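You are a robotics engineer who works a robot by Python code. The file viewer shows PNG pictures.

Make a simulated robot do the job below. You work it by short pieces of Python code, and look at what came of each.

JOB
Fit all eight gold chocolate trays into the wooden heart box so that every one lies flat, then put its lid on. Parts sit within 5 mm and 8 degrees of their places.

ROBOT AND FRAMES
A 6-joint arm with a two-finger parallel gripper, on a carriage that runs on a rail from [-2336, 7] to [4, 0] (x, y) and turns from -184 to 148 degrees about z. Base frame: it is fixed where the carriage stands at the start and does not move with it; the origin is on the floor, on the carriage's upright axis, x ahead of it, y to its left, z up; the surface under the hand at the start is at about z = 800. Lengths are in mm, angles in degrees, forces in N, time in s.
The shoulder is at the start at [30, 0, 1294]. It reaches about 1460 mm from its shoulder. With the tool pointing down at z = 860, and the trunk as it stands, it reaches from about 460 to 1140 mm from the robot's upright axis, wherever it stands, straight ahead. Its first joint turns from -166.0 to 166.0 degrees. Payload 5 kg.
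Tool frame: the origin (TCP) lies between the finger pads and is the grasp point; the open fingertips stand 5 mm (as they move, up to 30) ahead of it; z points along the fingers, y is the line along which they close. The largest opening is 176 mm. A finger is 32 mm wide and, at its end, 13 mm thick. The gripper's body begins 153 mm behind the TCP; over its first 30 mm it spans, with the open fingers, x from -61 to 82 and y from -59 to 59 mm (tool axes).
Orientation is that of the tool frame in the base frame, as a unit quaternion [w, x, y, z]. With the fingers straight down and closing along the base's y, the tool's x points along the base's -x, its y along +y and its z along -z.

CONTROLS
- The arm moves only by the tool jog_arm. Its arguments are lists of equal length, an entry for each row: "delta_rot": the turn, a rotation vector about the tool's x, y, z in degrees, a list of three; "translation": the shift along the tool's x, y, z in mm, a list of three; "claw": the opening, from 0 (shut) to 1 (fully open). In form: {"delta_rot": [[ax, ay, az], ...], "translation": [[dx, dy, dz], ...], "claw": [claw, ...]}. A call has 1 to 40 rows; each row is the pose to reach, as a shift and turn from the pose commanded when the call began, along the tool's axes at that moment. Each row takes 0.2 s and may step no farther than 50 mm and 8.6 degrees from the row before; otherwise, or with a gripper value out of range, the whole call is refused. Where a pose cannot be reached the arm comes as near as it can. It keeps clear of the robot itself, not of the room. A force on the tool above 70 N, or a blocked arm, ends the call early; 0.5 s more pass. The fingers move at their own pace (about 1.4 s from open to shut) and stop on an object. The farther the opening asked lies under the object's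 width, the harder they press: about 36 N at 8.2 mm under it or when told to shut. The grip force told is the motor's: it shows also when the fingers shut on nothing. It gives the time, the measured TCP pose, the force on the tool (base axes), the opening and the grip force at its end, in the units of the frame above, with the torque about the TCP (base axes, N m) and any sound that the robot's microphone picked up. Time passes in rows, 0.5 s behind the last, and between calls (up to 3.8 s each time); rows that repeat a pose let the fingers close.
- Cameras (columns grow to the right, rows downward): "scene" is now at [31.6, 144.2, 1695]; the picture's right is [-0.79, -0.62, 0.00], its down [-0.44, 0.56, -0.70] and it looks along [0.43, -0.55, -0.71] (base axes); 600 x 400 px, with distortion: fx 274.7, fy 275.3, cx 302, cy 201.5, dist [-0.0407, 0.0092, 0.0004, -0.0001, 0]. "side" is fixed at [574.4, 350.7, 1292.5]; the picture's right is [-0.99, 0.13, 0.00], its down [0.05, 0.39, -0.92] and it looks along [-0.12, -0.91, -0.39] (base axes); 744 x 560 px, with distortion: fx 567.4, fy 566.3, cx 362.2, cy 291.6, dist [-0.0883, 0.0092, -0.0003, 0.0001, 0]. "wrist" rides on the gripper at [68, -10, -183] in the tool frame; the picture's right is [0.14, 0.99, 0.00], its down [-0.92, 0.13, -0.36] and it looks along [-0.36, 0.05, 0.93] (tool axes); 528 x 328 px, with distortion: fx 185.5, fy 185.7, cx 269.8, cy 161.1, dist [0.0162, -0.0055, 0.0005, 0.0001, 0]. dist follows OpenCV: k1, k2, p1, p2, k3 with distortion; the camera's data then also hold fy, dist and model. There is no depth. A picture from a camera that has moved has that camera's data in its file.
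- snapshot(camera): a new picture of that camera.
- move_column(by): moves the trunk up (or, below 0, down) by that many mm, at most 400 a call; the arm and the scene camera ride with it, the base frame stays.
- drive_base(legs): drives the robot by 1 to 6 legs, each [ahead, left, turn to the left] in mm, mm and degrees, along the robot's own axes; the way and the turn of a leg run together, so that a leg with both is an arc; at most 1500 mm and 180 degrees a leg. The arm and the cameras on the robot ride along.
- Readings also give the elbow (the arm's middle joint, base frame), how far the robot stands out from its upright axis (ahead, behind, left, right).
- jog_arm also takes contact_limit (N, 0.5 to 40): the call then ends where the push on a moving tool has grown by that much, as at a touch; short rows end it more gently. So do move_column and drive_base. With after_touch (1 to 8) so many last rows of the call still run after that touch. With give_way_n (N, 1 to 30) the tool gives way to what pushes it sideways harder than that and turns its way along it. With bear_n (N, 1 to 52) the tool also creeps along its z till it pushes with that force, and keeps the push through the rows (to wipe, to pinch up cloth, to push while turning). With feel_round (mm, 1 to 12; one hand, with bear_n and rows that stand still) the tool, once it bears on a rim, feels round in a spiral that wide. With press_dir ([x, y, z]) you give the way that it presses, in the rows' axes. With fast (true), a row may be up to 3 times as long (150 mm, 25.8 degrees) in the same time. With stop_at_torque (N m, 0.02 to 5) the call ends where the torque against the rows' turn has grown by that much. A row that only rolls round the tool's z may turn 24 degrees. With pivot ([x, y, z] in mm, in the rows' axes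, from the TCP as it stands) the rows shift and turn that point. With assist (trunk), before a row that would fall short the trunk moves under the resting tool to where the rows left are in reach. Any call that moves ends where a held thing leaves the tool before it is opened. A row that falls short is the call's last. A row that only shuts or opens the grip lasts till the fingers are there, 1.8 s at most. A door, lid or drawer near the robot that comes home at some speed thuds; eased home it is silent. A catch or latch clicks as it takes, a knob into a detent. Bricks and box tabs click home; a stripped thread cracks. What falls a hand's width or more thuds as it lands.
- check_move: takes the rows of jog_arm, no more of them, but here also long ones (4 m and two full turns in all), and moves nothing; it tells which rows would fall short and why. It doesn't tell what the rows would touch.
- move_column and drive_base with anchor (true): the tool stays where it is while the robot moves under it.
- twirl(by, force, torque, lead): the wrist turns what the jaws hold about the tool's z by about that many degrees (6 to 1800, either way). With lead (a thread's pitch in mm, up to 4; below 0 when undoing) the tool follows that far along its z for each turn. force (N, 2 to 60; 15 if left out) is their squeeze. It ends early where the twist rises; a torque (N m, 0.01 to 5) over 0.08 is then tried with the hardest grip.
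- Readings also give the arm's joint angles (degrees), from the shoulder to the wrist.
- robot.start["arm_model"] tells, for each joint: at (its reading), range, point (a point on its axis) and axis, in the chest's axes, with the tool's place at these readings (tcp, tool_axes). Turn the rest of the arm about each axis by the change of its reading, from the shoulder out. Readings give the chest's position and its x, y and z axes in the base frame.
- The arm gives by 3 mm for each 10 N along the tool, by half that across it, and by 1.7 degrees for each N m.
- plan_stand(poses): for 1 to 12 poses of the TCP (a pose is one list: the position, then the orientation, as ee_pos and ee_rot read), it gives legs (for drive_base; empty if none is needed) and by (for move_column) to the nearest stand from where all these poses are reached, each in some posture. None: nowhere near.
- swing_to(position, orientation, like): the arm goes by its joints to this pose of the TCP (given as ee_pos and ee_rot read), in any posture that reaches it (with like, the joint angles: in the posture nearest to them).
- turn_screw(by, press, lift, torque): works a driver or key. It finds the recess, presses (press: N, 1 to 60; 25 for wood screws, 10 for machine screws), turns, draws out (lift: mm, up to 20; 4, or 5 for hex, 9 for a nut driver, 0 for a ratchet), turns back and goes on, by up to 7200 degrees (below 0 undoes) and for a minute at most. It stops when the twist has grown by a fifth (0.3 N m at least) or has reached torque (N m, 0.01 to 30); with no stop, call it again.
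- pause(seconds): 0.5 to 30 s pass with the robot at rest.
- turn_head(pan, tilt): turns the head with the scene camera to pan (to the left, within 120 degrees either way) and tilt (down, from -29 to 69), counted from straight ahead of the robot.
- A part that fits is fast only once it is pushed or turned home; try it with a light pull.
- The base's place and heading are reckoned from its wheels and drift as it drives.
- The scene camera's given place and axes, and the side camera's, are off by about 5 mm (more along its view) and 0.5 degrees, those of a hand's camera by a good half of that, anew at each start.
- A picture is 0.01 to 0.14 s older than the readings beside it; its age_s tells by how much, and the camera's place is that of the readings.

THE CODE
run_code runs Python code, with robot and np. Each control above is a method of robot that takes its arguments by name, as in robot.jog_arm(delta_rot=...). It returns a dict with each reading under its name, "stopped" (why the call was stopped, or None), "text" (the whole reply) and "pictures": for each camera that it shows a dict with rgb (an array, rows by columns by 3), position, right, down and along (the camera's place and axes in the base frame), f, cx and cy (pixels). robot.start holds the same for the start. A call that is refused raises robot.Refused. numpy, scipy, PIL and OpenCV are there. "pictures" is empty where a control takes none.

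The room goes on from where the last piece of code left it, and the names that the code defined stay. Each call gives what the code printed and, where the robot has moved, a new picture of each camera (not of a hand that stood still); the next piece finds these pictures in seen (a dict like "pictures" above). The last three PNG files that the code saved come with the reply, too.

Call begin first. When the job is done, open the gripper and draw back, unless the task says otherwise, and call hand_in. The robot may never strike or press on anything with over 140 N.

Request:
begin()

```text
The code runs in /workdir/runs/start0.
t: 0.0
ee_pos: [-14.1, -652.9, 1064.4]
ee_rot: [0.0, 0.0, 1.0, -0.001]
contact_force: [-1.8, 0.9, -0.4]
moment: [0.05, 0.0, 0.02]
opening: 176.0
finger_force: 0.1
joint angles: [93.9, 34.9, 0.0, 119.2, 0.0, 25.9, -93.9]
elbow: [1.5, -407.4, 1800.1]
trunk travel left (down, up): [-261.0, 89.0]
robot x, y, heading: [-3.6, -1.0, 0.0]
stands out: [247.0, 2567.0, 337.0, 773.0]
chest position: [0.2, 1.6, 1294.5]
chest axes: [[1.0, 0.0, 0.0], [0.0, 1.0, 0.0], [0.0, 0.0, 1.0]]
head pan, tilt: [-51.9, 45.3]
at 0 s; pictures: scene, wrist, side
```

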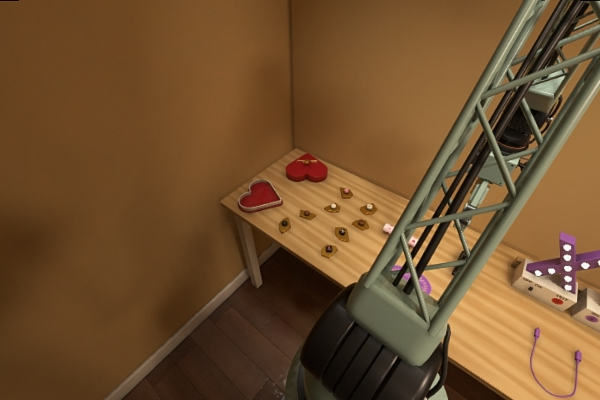

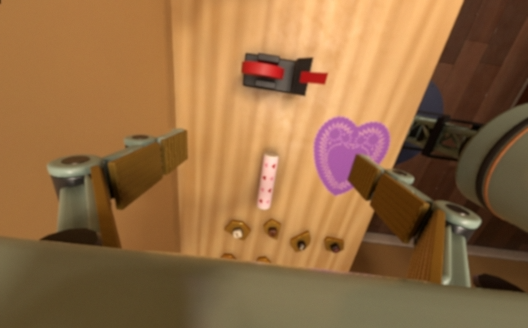

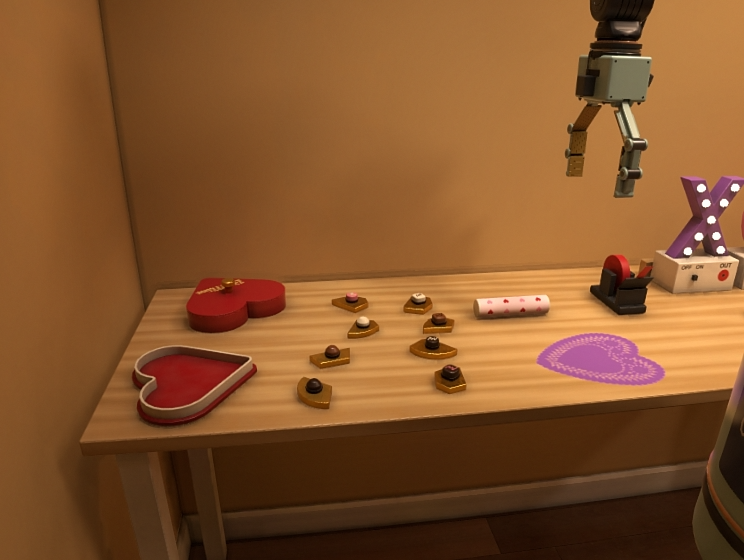

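```python
import time, cv2
s=robot.start
for k,v in s.items():
    if k not in('pictures','text'): print(k,v)
for c,p in s['pictures'].items():
    print(c,{k:(v if k!='rgb' else v.shape) for k,v in p.items()})
from PIL import Image
im=s['pictures']['side']['rgb']
Image.fromarray(im[260:440,110:490]).resize((1520,720),Image.BICUBIC).save('a.png')
print([m for m in dir(robot) if not m.startswith('_')])
```

```text
stopped None
t 0.0
ee_pos [-14.1, -652.9, 1064.4]
ee_rot [0.0, 0.0, 1.0, -0.001]
contact_force [-1.8, 0.9, -0.4]
moment [0.05, 0.0, 0.02]
opening 176.0
finger_force 0.1
joint angles [93.9, 34.9, 0.0, 119.2, 0.0, 25.9, -93.9]
elbow [1.5, -407.4, 1800.1]
trunk travel left (down, up) [-261.0, 89.0]
robot x, y, heading [-3.6, -1.0, 0.0]
stands out [247.0, 2567.0, 337.0, 773.0]
chest position [0.2, 1.6, 1294.5]
chest axes [[1.0, 0.0, 0.0], [0.0, 1.0, 0.0], [0.0, 0.0, 1.0]]
head pan, tilt [-51.9, 45.3]
arm_model {'at': [93.87, 34.92, 0.0, 119.18, -0.01, 25.9, -93.86], 'range': [[-164.0, 164.0], [-84.0, 118.0], [0.0, 0.0], [2.0, 147.0], [-164.0, 164.0], [-115.0, 115.0], [-172.0, 172.0]], 'point': [[30.0, 0.0, -178.0], [30.0, 0.0, 0.0], [22.5, -111.3, 159.8], [2.4, -407.8, 506.9], [-4.7, -513.8, 391.1], [-14.1, -653.2, 103.4], [-14.1, -653.2, 33.4]], 'axis': [[0.0, 0.0, -1.0], [0.9977, -0.0674, 0.0], [0.0, 0.0, 0.0], [0.9977, -0.0674, 0.0], [-0.0294, -0.4358, -0.8995], [0.9977, -0.0672, -0.0001], [-0.0001, 0.0, -1.0]], 'slides': [False, False, False, False, False, False, False], 'tcp': [-14.2, -653.2, -229.6], 'tool_axes': [[-1.0, 0.0, 0.0001], [0.0, 1.0, 0.0], [-0.0001, 0.0, -1.0]]}
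scene {'position': array([  31.6,  144.2, 1695. ]), 'right': array([-0.7871, -0.6169,  0.    ]), 'down': array([-0.4381,  0.559 , -0.704 ]), 'along': array([ 0.4343, -0.5541, -0.7102]), 'f': 274.7, 'cx': 302.0, 'cy': 201.5, 'fy': 275.3, 'dist': array([-0.0407,  0.0092,  0.0004, -0.0001,  0.    ]), 'model': 'radial', 'age_s': 0.03, 'rgb': (400, 600, 3)}
wrist {'position': array([ -83.6, -662.4, 1246.9]), 'right': array([-0.1385,  0.9904, -0.0017]), 'down': array([0.9229, 0.1298, 0.3624]), 'along': array([ 0.3591,  0.0486, -0.932 ]), 'f': 185.5, 'cx': 269.8, 'cy': 161.1, 'fy': 185.7, 'dist': array([ 0.0162, -0.0055,  0.0005,  0.0001,  0.    ]), 'model': 'radial', 'age_s': 0.045, 'rgb': (328, 528, 3)}
side {'position': array([ 574.4,  350.7, 1292.5]), 'right': array([-0.9916,  0.1294,  0.    ]), 'down': array([ 0.0507,  0.3888, -0.9199]), 'along': array([-0.119 , -0.9122, -0.3921]), 'f': 567.4, 'cx': 362.2, 'cy': 291.6, 'fy': 566.3, 'dist': array([-0.0883,  0.0092, -0.0003,  0.0001,  0.    ]), 'model': 'radial', 'age_s': 0.03, 'rgb': (560, 744, 3)}
['Refused', 'start']
at 0 s; pictures: a.png
```

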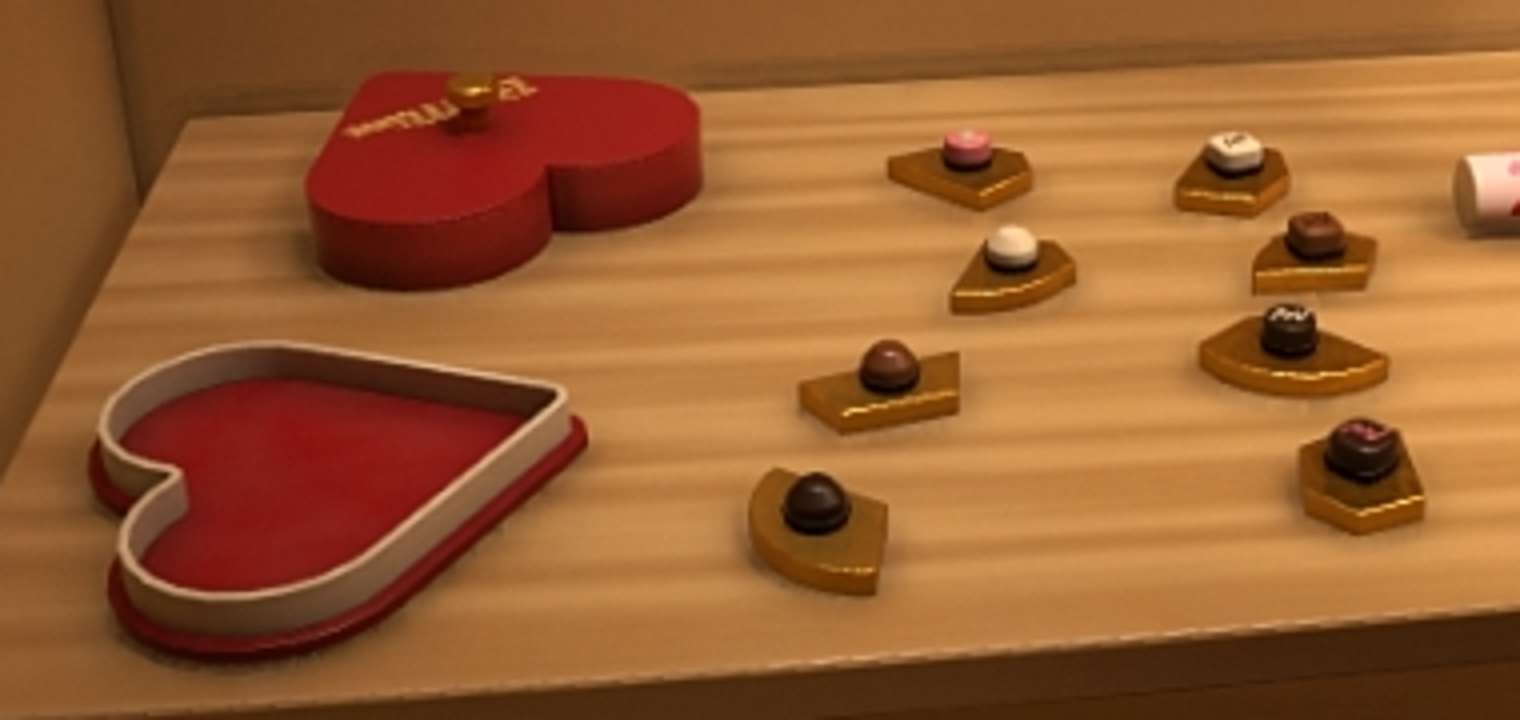

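```python
from scipy.spatial.transform import Rotation as Rot
import pickle
def K_of(p): return np.array([[p['f'],0,p['cx']],[0,p.get('fy',p['f']),p['cy']],[0,0,1.]])
def Rc_of(p): return np.array([p['right'],p['down'],p['along']],float).T
def rays(p,uv):
    uv=np.asarray(uv,float).reshape(-1,1,2)
    n=cv2.undistortPointsIter(uv,K_of(p),np.asarray(p['dist'],float),None,None,(3,50,1e-9)).reshape(-1,2)
    d=np.c_[n,np.ones(len(n))]@Rc_of(p).T
    return d/np.linalg.norm(d,axis=1,keepdims=True)
def onz(p,uv,z):
    d=rays(p,uv);o=np.asarray(p['position'],float)
    return o+d*((z-o[2])/d[:,2])[:,None]
def proj(p,X):
    X=np.asarray(X,float).reshape(-1,3)
    c=(X-np.asarray(p['position'],float))@Rc_of(p)
    x=c[:,0]/c[:,2];y=c[:,1]/c[:,2];k1,k2,p1,p2,k3=p['dist']
    r2=x*x+y*y;f=1+k1*r2+k2*r2*r2+k3*r2**3
    xd=x*f+2*p1*x*y+p2*(r2+2*x*x);yd=y*f+p1*(r2+2*y*y)+2*p2*x*y
    return np.c_[p['f']*xd+p['cx'],p.get('fy',p['f'])*yd+p['cy']]
def q2R(q): return Rot.from_quat([q[1],q[2],q[3],q[0]]).as_matrix()
def R2q(R):
    q=Rot.from_matrix(R).as_quat();return [q[3],q[0],q[1],q[2]]
side0=s['pictures']['side'];scene0=s['pictures']['scene']
pts={'box':(190,385),'lidknob':(228,285),'pink':(352,297),'whsq':(418,298),'whdome':(363,322),'milksq':(439,318),'milkdome':(332,352),'darkrd':(432,341),'darkdome':(314,385),'darksq':(451,371)}
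for k,v in pts.items(): print(k,onz(side0,[v],830 if k!='box' else 805).round(0))
print('table corner',onz(side0,[(81,443),(157,290),(700,395)],800).round(0))
print(onz(scene0,[(220,201),(297,149)],800).round(0))
```

```text
box [[ 747. -442.  805.]]
lidknob [[ 715. -798.  830.]]
pink [[ 458. -700.  830.]]
whsq [[ 326. -678.  830.]]
whdome [[ 451. -583.  830.]]
milksq [[ 307. -581.  830.]]
milkdome [[ 517. -477.  830.]]
darkrd [[ 343. -493.  830.]]
darkdome [[ 552. -379.  830.]]
darksq [[ 337. -392.  830.]]
table corner [[ 880. -314.  800.]
 [ 883. -864.  800.]
 [ -53. -309.  800.]]
[[ 879. -323.  800.]
 [ 859. -866.  800.]]
at 0 s; pictures: none, as the robot has not moved
```

```python
# wall corner from two vertical lines
def az_line(p,uv):
    d=rays(p,uv)[:,:2];d/=np.linalg.norm(d,axis=1,keepdims=True);return np.array(p['position'][:2]),d.mean(0)
o1,d1=az_line(side0,[(103,20),(120,150),(140,270)]);o2,d2=az_line(scene0,[(291,10),(293,140)])
t=np.linalg.solve(np.c_[d1,-d2],o2-o1);print('wall corner',o1+t[0]*d1)
D0=np.diag([-1.,1,-1])
def Rz(a): return Rot.from_euler('z',a,degrees=True).as_matrix()
def Rdown(yaw): return Rz(yaw)@D0
def yaw_of(R): return np.degrees(np.arctan2(-R[0,1],R[1,1]))
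class St: pass
st=St(); st.last=s; st.claw=1.0
st.cp=np.array(s['ee_pos'],float); st.cR=q2R(s['ee_rot'])   # commanded pose (tracked)
def upd(r):
    st.last=r; return r
def meas(r=None):
    r=r or st.last
    return np.array(r['ee_pos'],float),q2R(r['ee_rot'])
def brief(r=None):
    r=r or st.last;p,R=meas(r)
    tilt=np.degrees(np.arccos(np.clip(-R[2,2],-1,1)))
    print('pos',p,'yaw %.2f tilt %.2f'%(yaw_of(R),tilt),'F',r['contact_force'],'M',r['moment'],'open',r['opening'],'grip',r['finger_force'],'stop',r['stopped'])
def rows_to(p,R,claw,step=40,astep=7,hold=0,p0=None,R0=None):
    p0=st.cp if p0 is None else p0;R0=st.cR if R0 is None else R0
    dp=R0.T@(np.asarray(p,float)-p0);rv=Rot.from_matrix(R0.T@R).as_rotvec(degrees=True)
    n=int(max(1,np.ceil(np.linalg.norm(dp)/step),np.ceil(np.linalg.norm(rv)/astep)))
    f=[(i+1)/n for i in range(n)]+[1]*hold
    return dict(delta_rot=[(rv*a).tolist() for a in f],translation=[(dp*a).tolist() for a in f],claw=[float(claw)]*len(f))
def goto(p,R=None,claw=None,step=40,astep=7,hold=0,**kw):
    R=st.cR if R is None else (Rdown(R) if np.isscalar(R) else R)
    claw=st.claw if claw is None else claw
    rows=rows_to(p,R,claw,step,astep,hold)
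    r=robot.jog_arm(**rows,**kw);upd(r);st.claw=claw
    if r['stopped']: st.cp,st.cR=meas(r)
    else: st.cp=np.array(p,float);st.cR=R
    return r
rows=rows_to([430,-540,1064],Rdown(0),1)
print(robot.check_move(**rows)['text'])
r=goto([430,-540,1064],0);brief();print(r['text']);print(r['pictures'].keys())
```

```text
wall corner [ 931.25946733 -922.50871668]
every row is in reach
pos [ 431.2 -540.6 1064.6] yaw 0.00 tilt 0.36 F [0.0, 0.0, 0.3] M [0.02, 0.03, 0.01] open 176.0 grip 0.1 stop None
t: 3.0
ee_pos: [431.2, -540.6, 1064.6]
ee_rot: [-0.003, 0.0, 1.0, -0.001]
contact_force: [0.0, 0.0, 0.3]
moment: [0.02, 0.03, 0.01]
opening: 176.0
finger_force: 0.1
joint angles: [53.3, 35.8, 0.0, 116.7, -0.6, 27.6, -52.7]
elbow: [276.1, -335.1, 1793.8]
joints allow a turn about the tool's z of: [220.0, -120.0]
trunk travel left (down, up): [-261.0, 89.0]
robot x, y, heading: [-3.7, -1.0, 0.0]
stands out: [503.0, 2566.0, 337.0, 660.0]
chest position: [0.2, 1.6, 1294.5]
chest axes: [[1.0, -0.0001, -0.0001], [0.0001, 1.0, 0.0], [0.0001, 0.0, 1.0]]
head pan, tilt: [-51.9, 45.3]
dict_keys([])
at 3 s; pictures: scene, wrist, side
```

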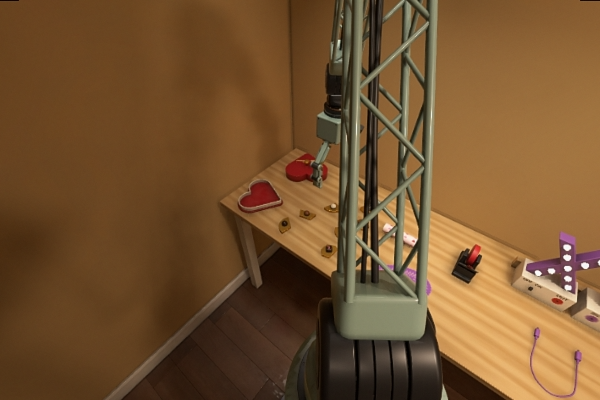

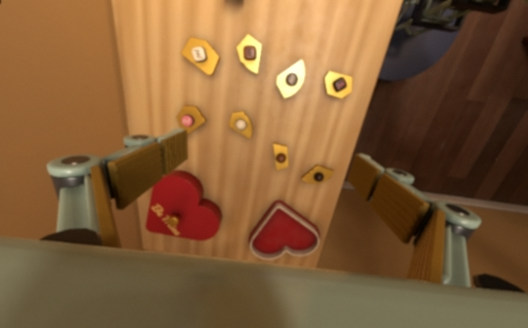

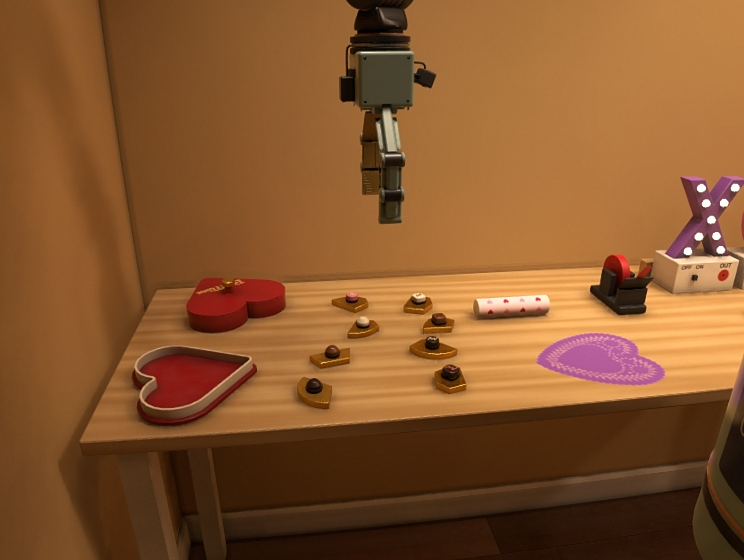

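```python
shots=[]
def snap(cam='wrist',tag=''):
    r=robot.snapshot(camera=cam);p=dict(r['pictures'][cam]);p['tag']=tag;p['cam']=cam
    if 'ee_pos' in r: p['ee_pos']=np.array(r['ee_pos'],float);p['ee_R']=q2R(r['ee_rot']);p['opening']=r['opening']
    else: p['ee_pos'],p['ee_R']=meas();p['opening']=st.last['opening']
    p['id']=len(shots);shots.append(p);return p
def save(im,name,sc=1):
    im=np.clip(im,0,255).astype(np.uint8)
    if sc!=1: im=cv2.resize(im,None,fx=sc,fy=sc,interpolation=cv2.INTER_CUBIC)
    Image.fromarray(im).save(name)
r=robot.snapshot(camera='wrist');print(r['text'])
goto([380,-440,880],0,hold=2);brief();a=snap(tag='t1');save(a['rgb'],'a.png',3)
goto([380,-620,880],0,hold=2);brief();a=snap(tag='t2');save(a['rgb'],'b.png',3)
goto([520,-480,880],0,hold=2);brief();a=snap(tag='t3');save(a['rgb'],'c.png',3)
print({k:v for k,v in a.items() if k!='rgb'})
```

```text
taken
pos [ 379.3 -440.4  881.4] yaw -0.00 tilt 0.00 F [0.7, -1.0, -0.6] M [0.03, 0.01, 0.01] open 176.0 grip 0.1 stop None
pos [ 379.4 -620.5  879.3] yaw -0.00 tilt 0.00 F [-0.7, 0.3, 0.0] M [-0.01, 0.02, 0.02] open 176.0 grip 0.2 stop None
pos [ 518.6 -480.2  878.6] yaw 0.00 tilt 0.49 F [0.9, 1.1, 0.7] M [0.01, -0.03, 0.01] open 176.0 grip 0.0 stop None
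{'position': array([ 451.3, -488.5, 1062. ]), 'right': array([-0.1393,  0.9902, -0.007 ]), 'down': array([0.9248, 0.1326, 0.3567]), 'along': array([ 0.3541,  0.0433, -0.9342]), 'f': 185.5, 'cx': 269.8, 'cy': 161.1, 'fy': 185.7, 'dist': array([ 0.0162, -0.0055,  0.0005,  0.0001,  0.    ]), 'model': 'radial', 'age_s': 0.038, 'tag': 't3', 'cam': 'wrist', 'ee_pos': array([ 518.6, -480.2,  878.6]), 'ee_R': array([[-9.99982000e-01, -1.79996760e-05, -5.99989200e-03],
       [ 1.79996760e-05,  9.99982000e-01, -5.99989200e-03],
       [ 5.99989200e-03, -5.99989200e-03, -9.99964001e-01]]), 'opening': 176.0, 'id': 2}
at 8 s; pictures: scene, wrist, side, a.png, b.png, c.png
```

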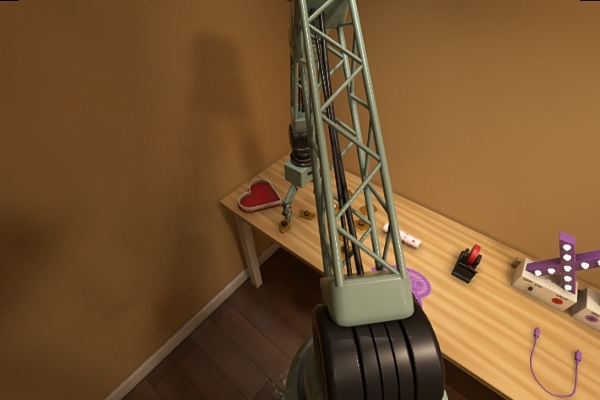

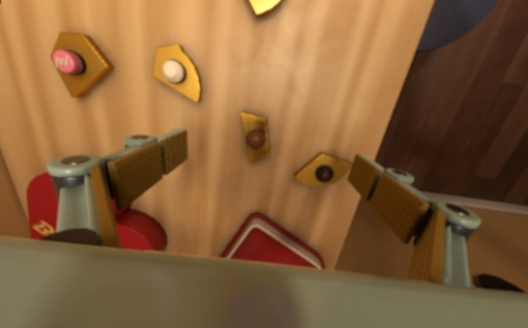

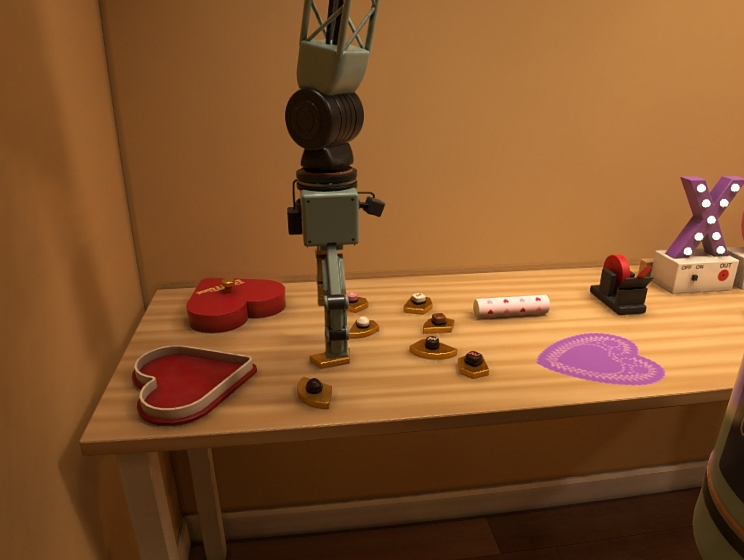

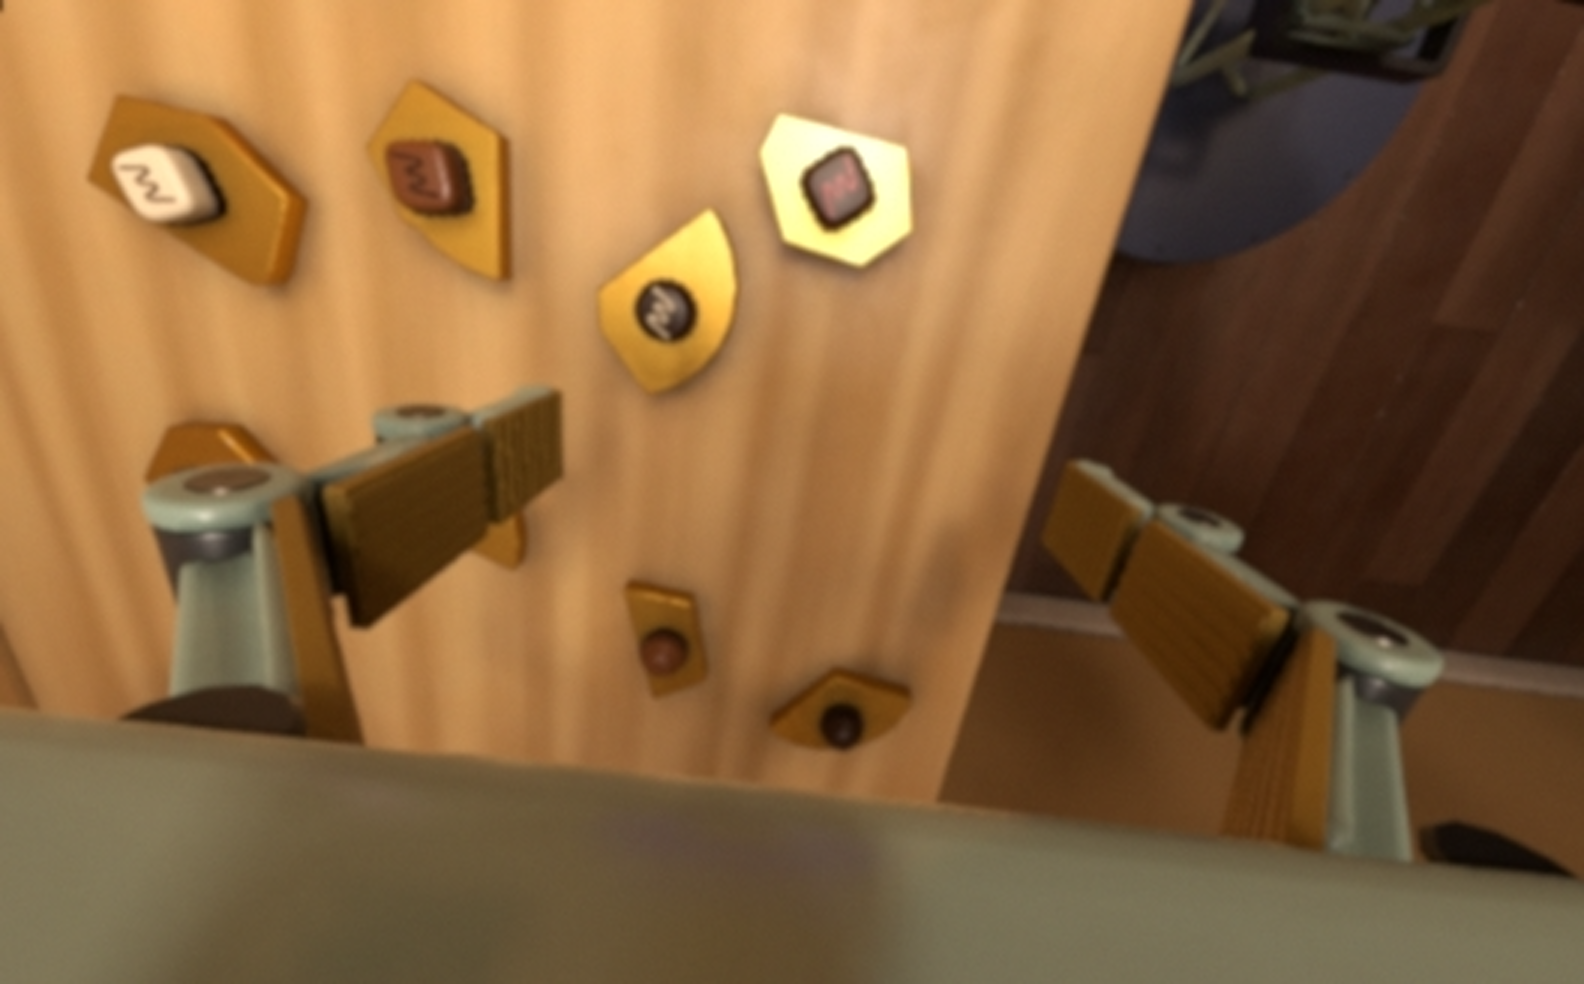

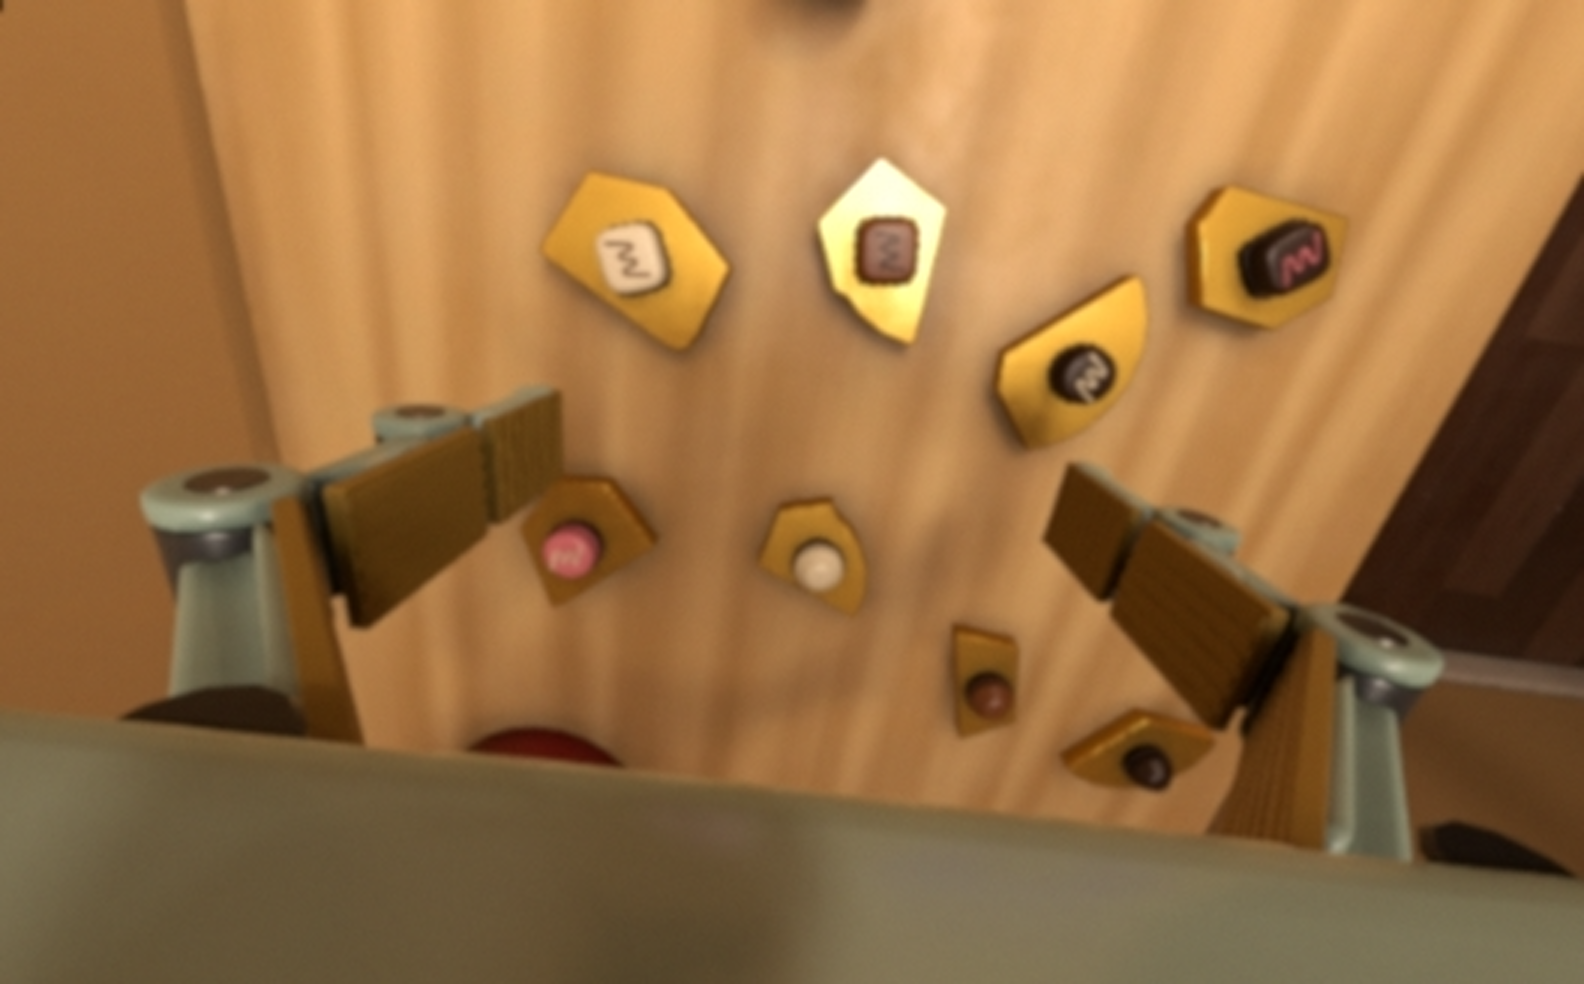

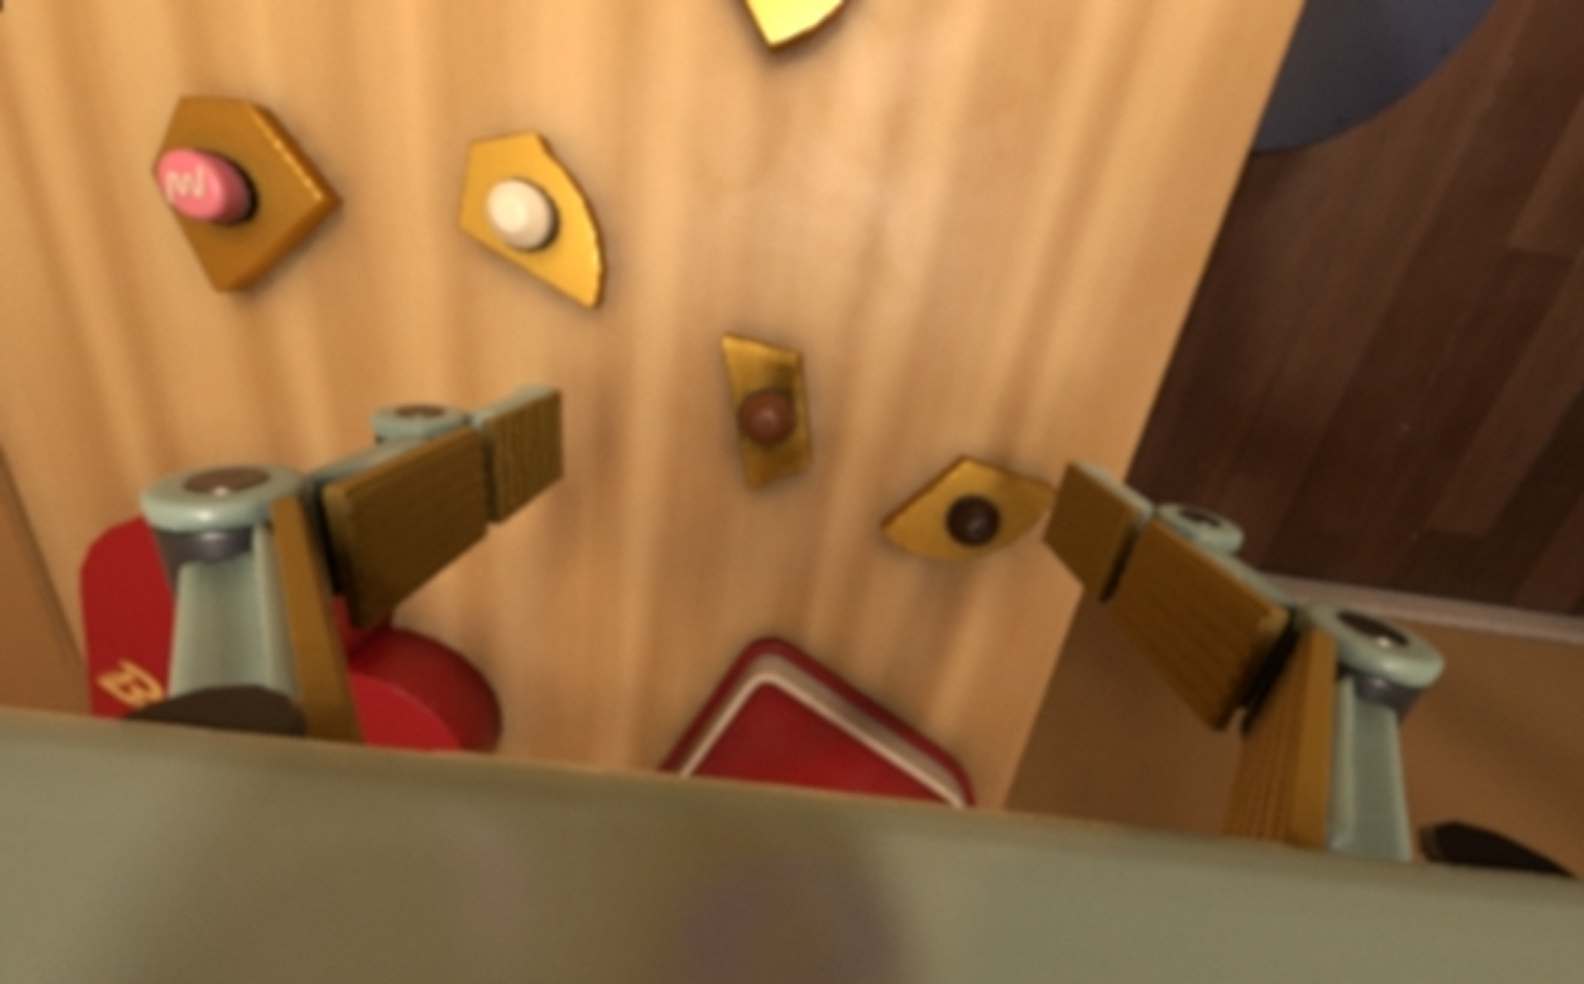

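```python
def tri(obs):
    A=np.zeros((3,3));b=np.zeros(3)
    for p,uv in obs:
        d=rays(p,[uv])[0];M=np.eye(3)-np.outer(d,d);A+=M;b+=M@np.array(p['position'],float)
    X=np.linalg.solve(A,b)
    return X,[np.round(proj(p,X)[0]-uv,1) for p,uv in obs]
f3=lambda u,v:((u+.5)/3-.5,(v+.5)/3-.5)
print('darksq top',tri([(shots[0],f3(838,186)),(shots[1],f3(1299,258))]))
print('darkrd top',tri([(shots[0],f3(660,311)),(shots[1],f3(1092,377))]))
print('whsq top',tri([(shots[0],f3(148,184)),(shots[1],f3(628,259))]))
print('darkrd tip',tri([(shots[0],f3(710,209)),(shots[1],f3(1140,275))]))
sd=seen['side']
print('near fingertip',proj(sd,[[518.6,-480.2+94,873.6],[518.6,-480.2-94,873.6]]))
print('darksq before/after',onz(side0,[(451,369)],830),onz(sd,[(474,355)],830))
save(np.vstack([side0['rgb'][270:430,270:570],sd['rgb'][270:430,270:570]]),'a.png',4)
print(st.last['text'])
```

```text
darksq top (array([ 281.19815793, -442.72293106,  824.58393942]), [array([-0.1,  0.8]), array([ 0.4, -0.7])])
darkrd top (array([ 336.39261806, -507.95904073,  825.70063553]), [array([-0.1,  0.8]), array([ 0.2, -0.8])])
whsq top (array([ 317.26053509, -702.41246225,  823.82290742]), [array([0.2, 0.7]), array([ 0. , -0.6])])
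darkrd tip (array([ 294.65337721, -493.15911745,  809.24218168]), [array([-0. ,  0.5]), array([ 0.2, -0.5])])
near fingertip [[335.30325158 355.99550392]
 [326.22783621 304.38451948]]
darksq before/after [[ 335.4174253  -397.50042779  830.        ]] [[ 285.48667653 -435.89890984  830.        ]]
t: 8.3
ee_pos: [518.6, -480.2, 878.6]
ee_rot: [-0.003, 0.0, 1.0, -0.003]
contact_force: [0.9, 1.1, 0.7]
mean force: [1.25, 1.34, -0.49]
moment: [0.01, -0.03, 0.01]
opening: 176.0
finger_force: 0.0
joint angles: [44.2, 51.7, 0.0, 115.5, -2.3, 12.7, -41.9]
elbow: [414.5, -374.0, 1662.3]
joints allow a turn about the tool's z of: [220.0, -130.0]
trunk travel left (down, up): [-261.0, 89.0]
robot x, y, heading: [-3.7, -1.0, 0.0]
stands out: [589.0, 2566.0, 336.0, 600.0]
chest position: [-0.2, 1.4, 1294.5]
chest axes: [[1.0, -0.0004, 0.0003], [0.0004, 1.0, 0.0002], [-0.0003, -0.0002, 1.0]]
head pan, tilt: [-51.9, 45.3]
at 8 s; pictures: a.png
```

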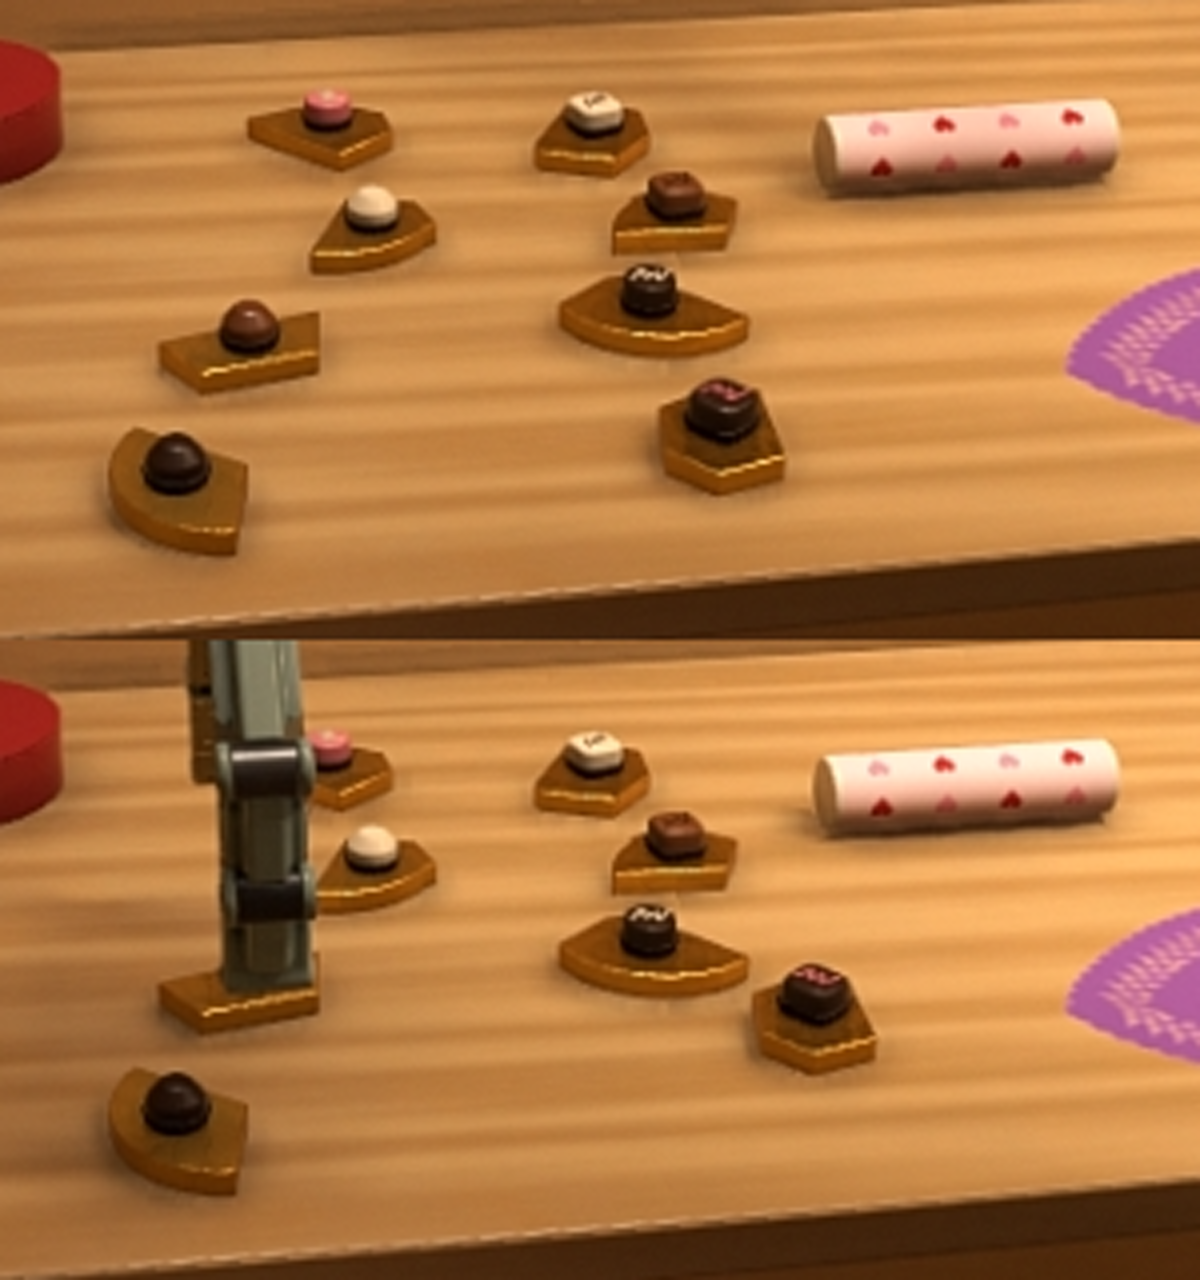

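```python
names=['whsq','milksq','darkrd','darksq','pink','whdome','milkdome','darkdome']
cen={'whsq':onz(shots[1],[f3(628,259)],825)[0],'milksq':onz(shots[1],[f3(888,250)],825)[0],'darkrd':onz(shots[0],[f3(660,311)],825)[0],'darksq':onz(shots[0],[f3(838,186)],825)[0],
'pink':onz(shots[2],[f3(188,185)],825)[0],'whdome':onz(shots[2],[f3(518,213)],820)[0],'milkdome':onz(shots[2],[f3(766,417)],820)[0],'darkdome':onz(shots[2],[f3(973,522)],820)[0]}
for k in names: print(k,cen[k].round(0))
def look(xy,yaw,z=862,off=(68,-10),tag=''):
    R=Rdown(yaw);p=np.array([xy[0],xy[1],z])-R@np.array([off[0],off[1],0])
    r=goto(p,R,step=30,hold=3)
    if r['stopped'] or np.linalg.norm(meas()[0]-p)>4: print('!!',tag);brief()
    return snap(tag=tag)
order=['milkdome','darkdome','darkrd','darksq','milksq','whsq','pink','whdome']
for k in order: look(cen[k],0,tag=k)
goto([430,-560,875],-90)
for k in order: look(cen[k],-90,tag=k)
brief()
def ortho(p,c,z,half=55,res=0.25):
    n=int(2*half/res);g=(np.arange(n)+.5)*res-half
    X,Y=np.meshgrid(c[0]+g,c[1]-g)
    uv=proj(p,np.c_[X.ravel(),Y.ravel(),np.full(n*n,z)]).astype(np.float32).reshape(n,n,2)
    return cv2.remap(p['rgb'],uv[...,0],uv[...,1],cv2.INTER_CUBIC)
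def sheet(ims,nc):
    while len(ims)%nc: ims=ims+[np.zeros_like(ims[0])]
    return np.vstack([np.hstack(ims[i:i+nc]) for i in range(0,len(ims),nc)])
save(sheet([ortho(p,cen[p['tag']],810) for p in shots[3:11]],4),'a.png')
save(sheet([ortho(p,cen[p['tag']],810) for p in shots[11:19]],4),'b.png')
```

```text
whsq [ 318. -702.  825.]
milksq [ 301. -602.  825.]
darkrd [ 336. -508.  825.]
darksq [ 280. -443.  825.]
pink [ 455. -727.  825.]
whdome [ 447. -607.  820.]
milkdome [ 514. -501.  820.]
darkdome [ 551. -398.  820.]
pos [ 455.9 -673.6  864.5] yaw -90.00 tilt 0.26 F [-0.1, -0.2, 0.3] M [0.03, -0.02, 0.01] open 176.0 grip 0.0 stop None
at 39 s; pictures: scene, wrist, side, a.png, b.png
```

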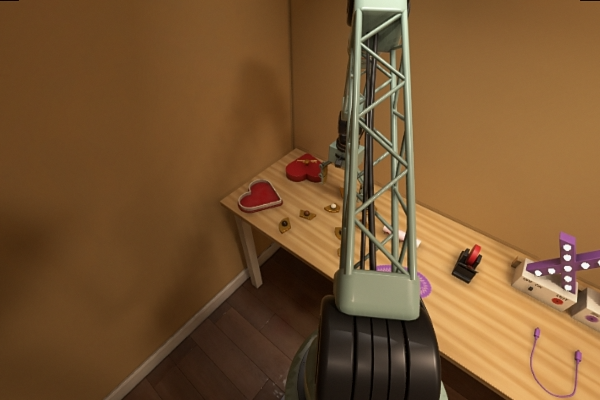

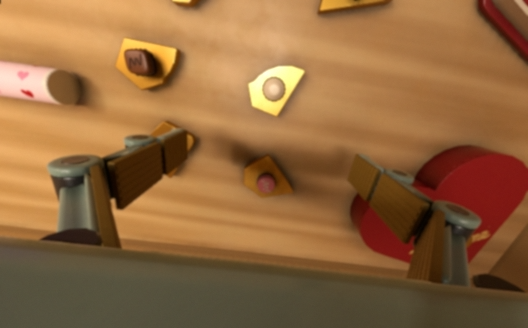

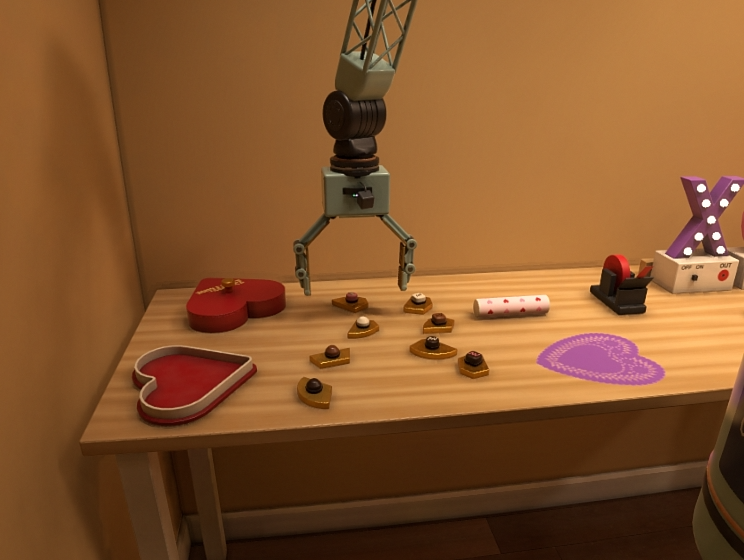

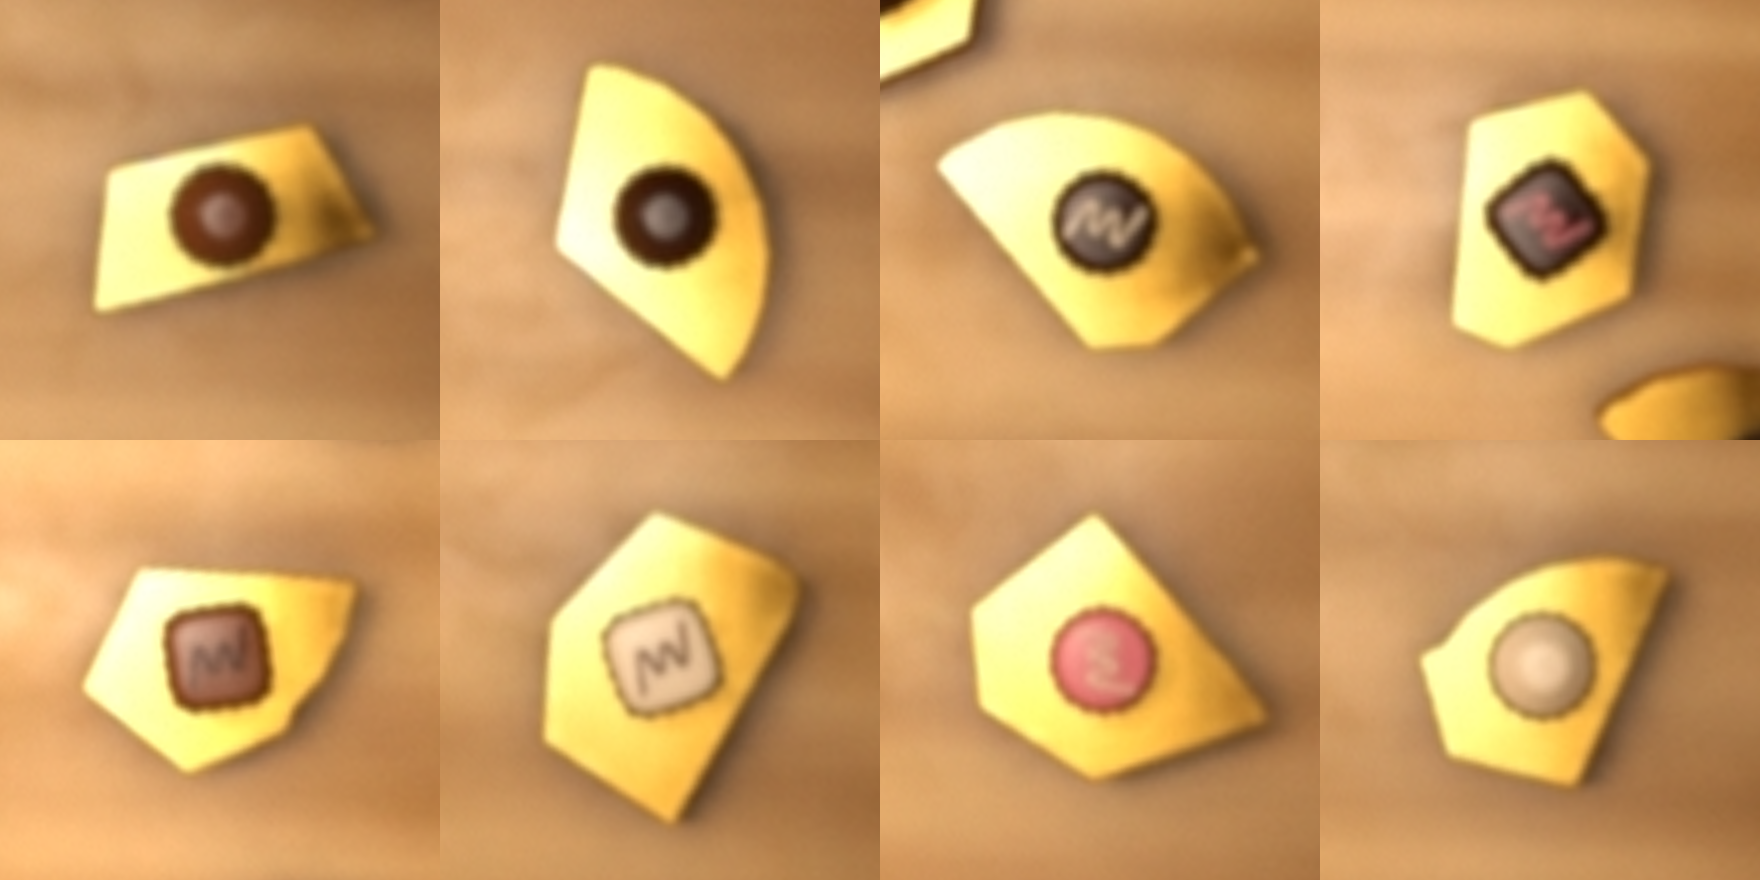

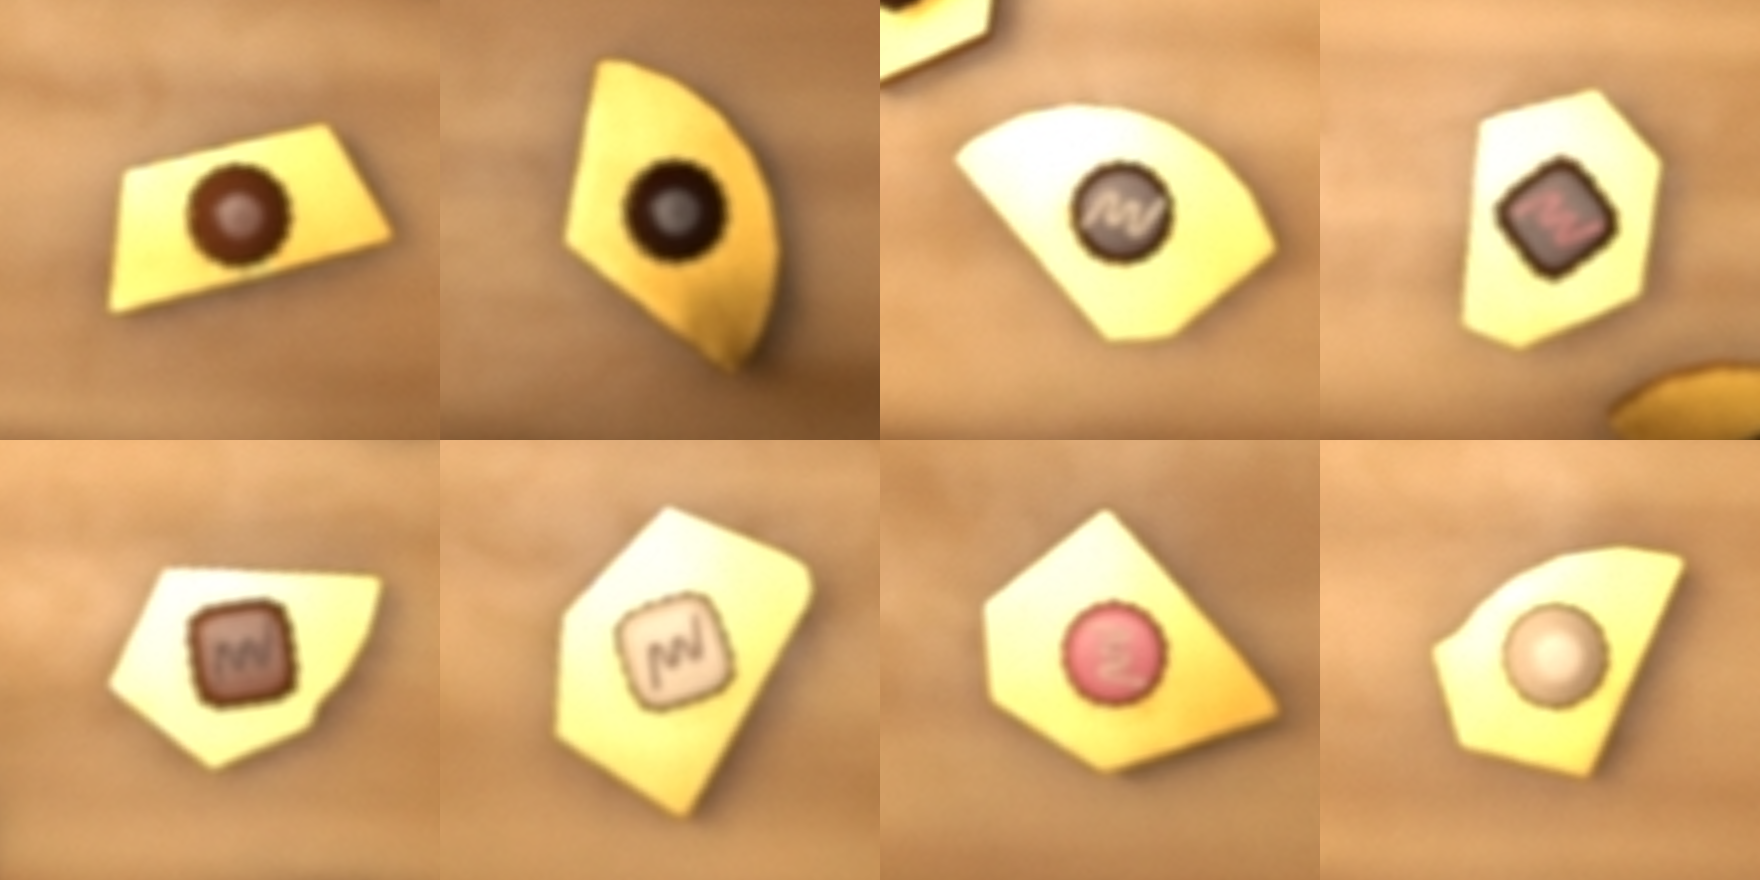

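```python
goto([430,-560,875],-180)
for k in order: look(cen[k],-180,z=866,tag=k)
goto([430,-560,880],-90);goto([430,-560,880],0);goto([430,-560,880],90)
for k in order: look(cen[k],90,z=866,off=(55,-10),tag=k)
goto([520,-500,900],0)
cen['box']=np.array([745,-465,825.])
look(cen['box'],0,z=875,off=(45,-10),tag='box');brief()
save(sheet([ortho(p,cen[p['tag']],810) for p in shots[19:27]],4),'a.png')
save(sheet([ortho(p,cen[p['tag']],810) for p in shots[27:35]],4),'b.png')
save(ortho(shots[-1],cen['box'],825,half=130),'c.png')
```

```text
pos [ 788.8 -455.1  877.6] yaw -0.00 tilt 0.16 F [0.8, -0.6, 0.0] M [0.04, 0.03, -0.01] open 176.0 grip 0.0 stop None
at 84 s; pictures: scene, wrist, side, a.png, b.png, c.png
```

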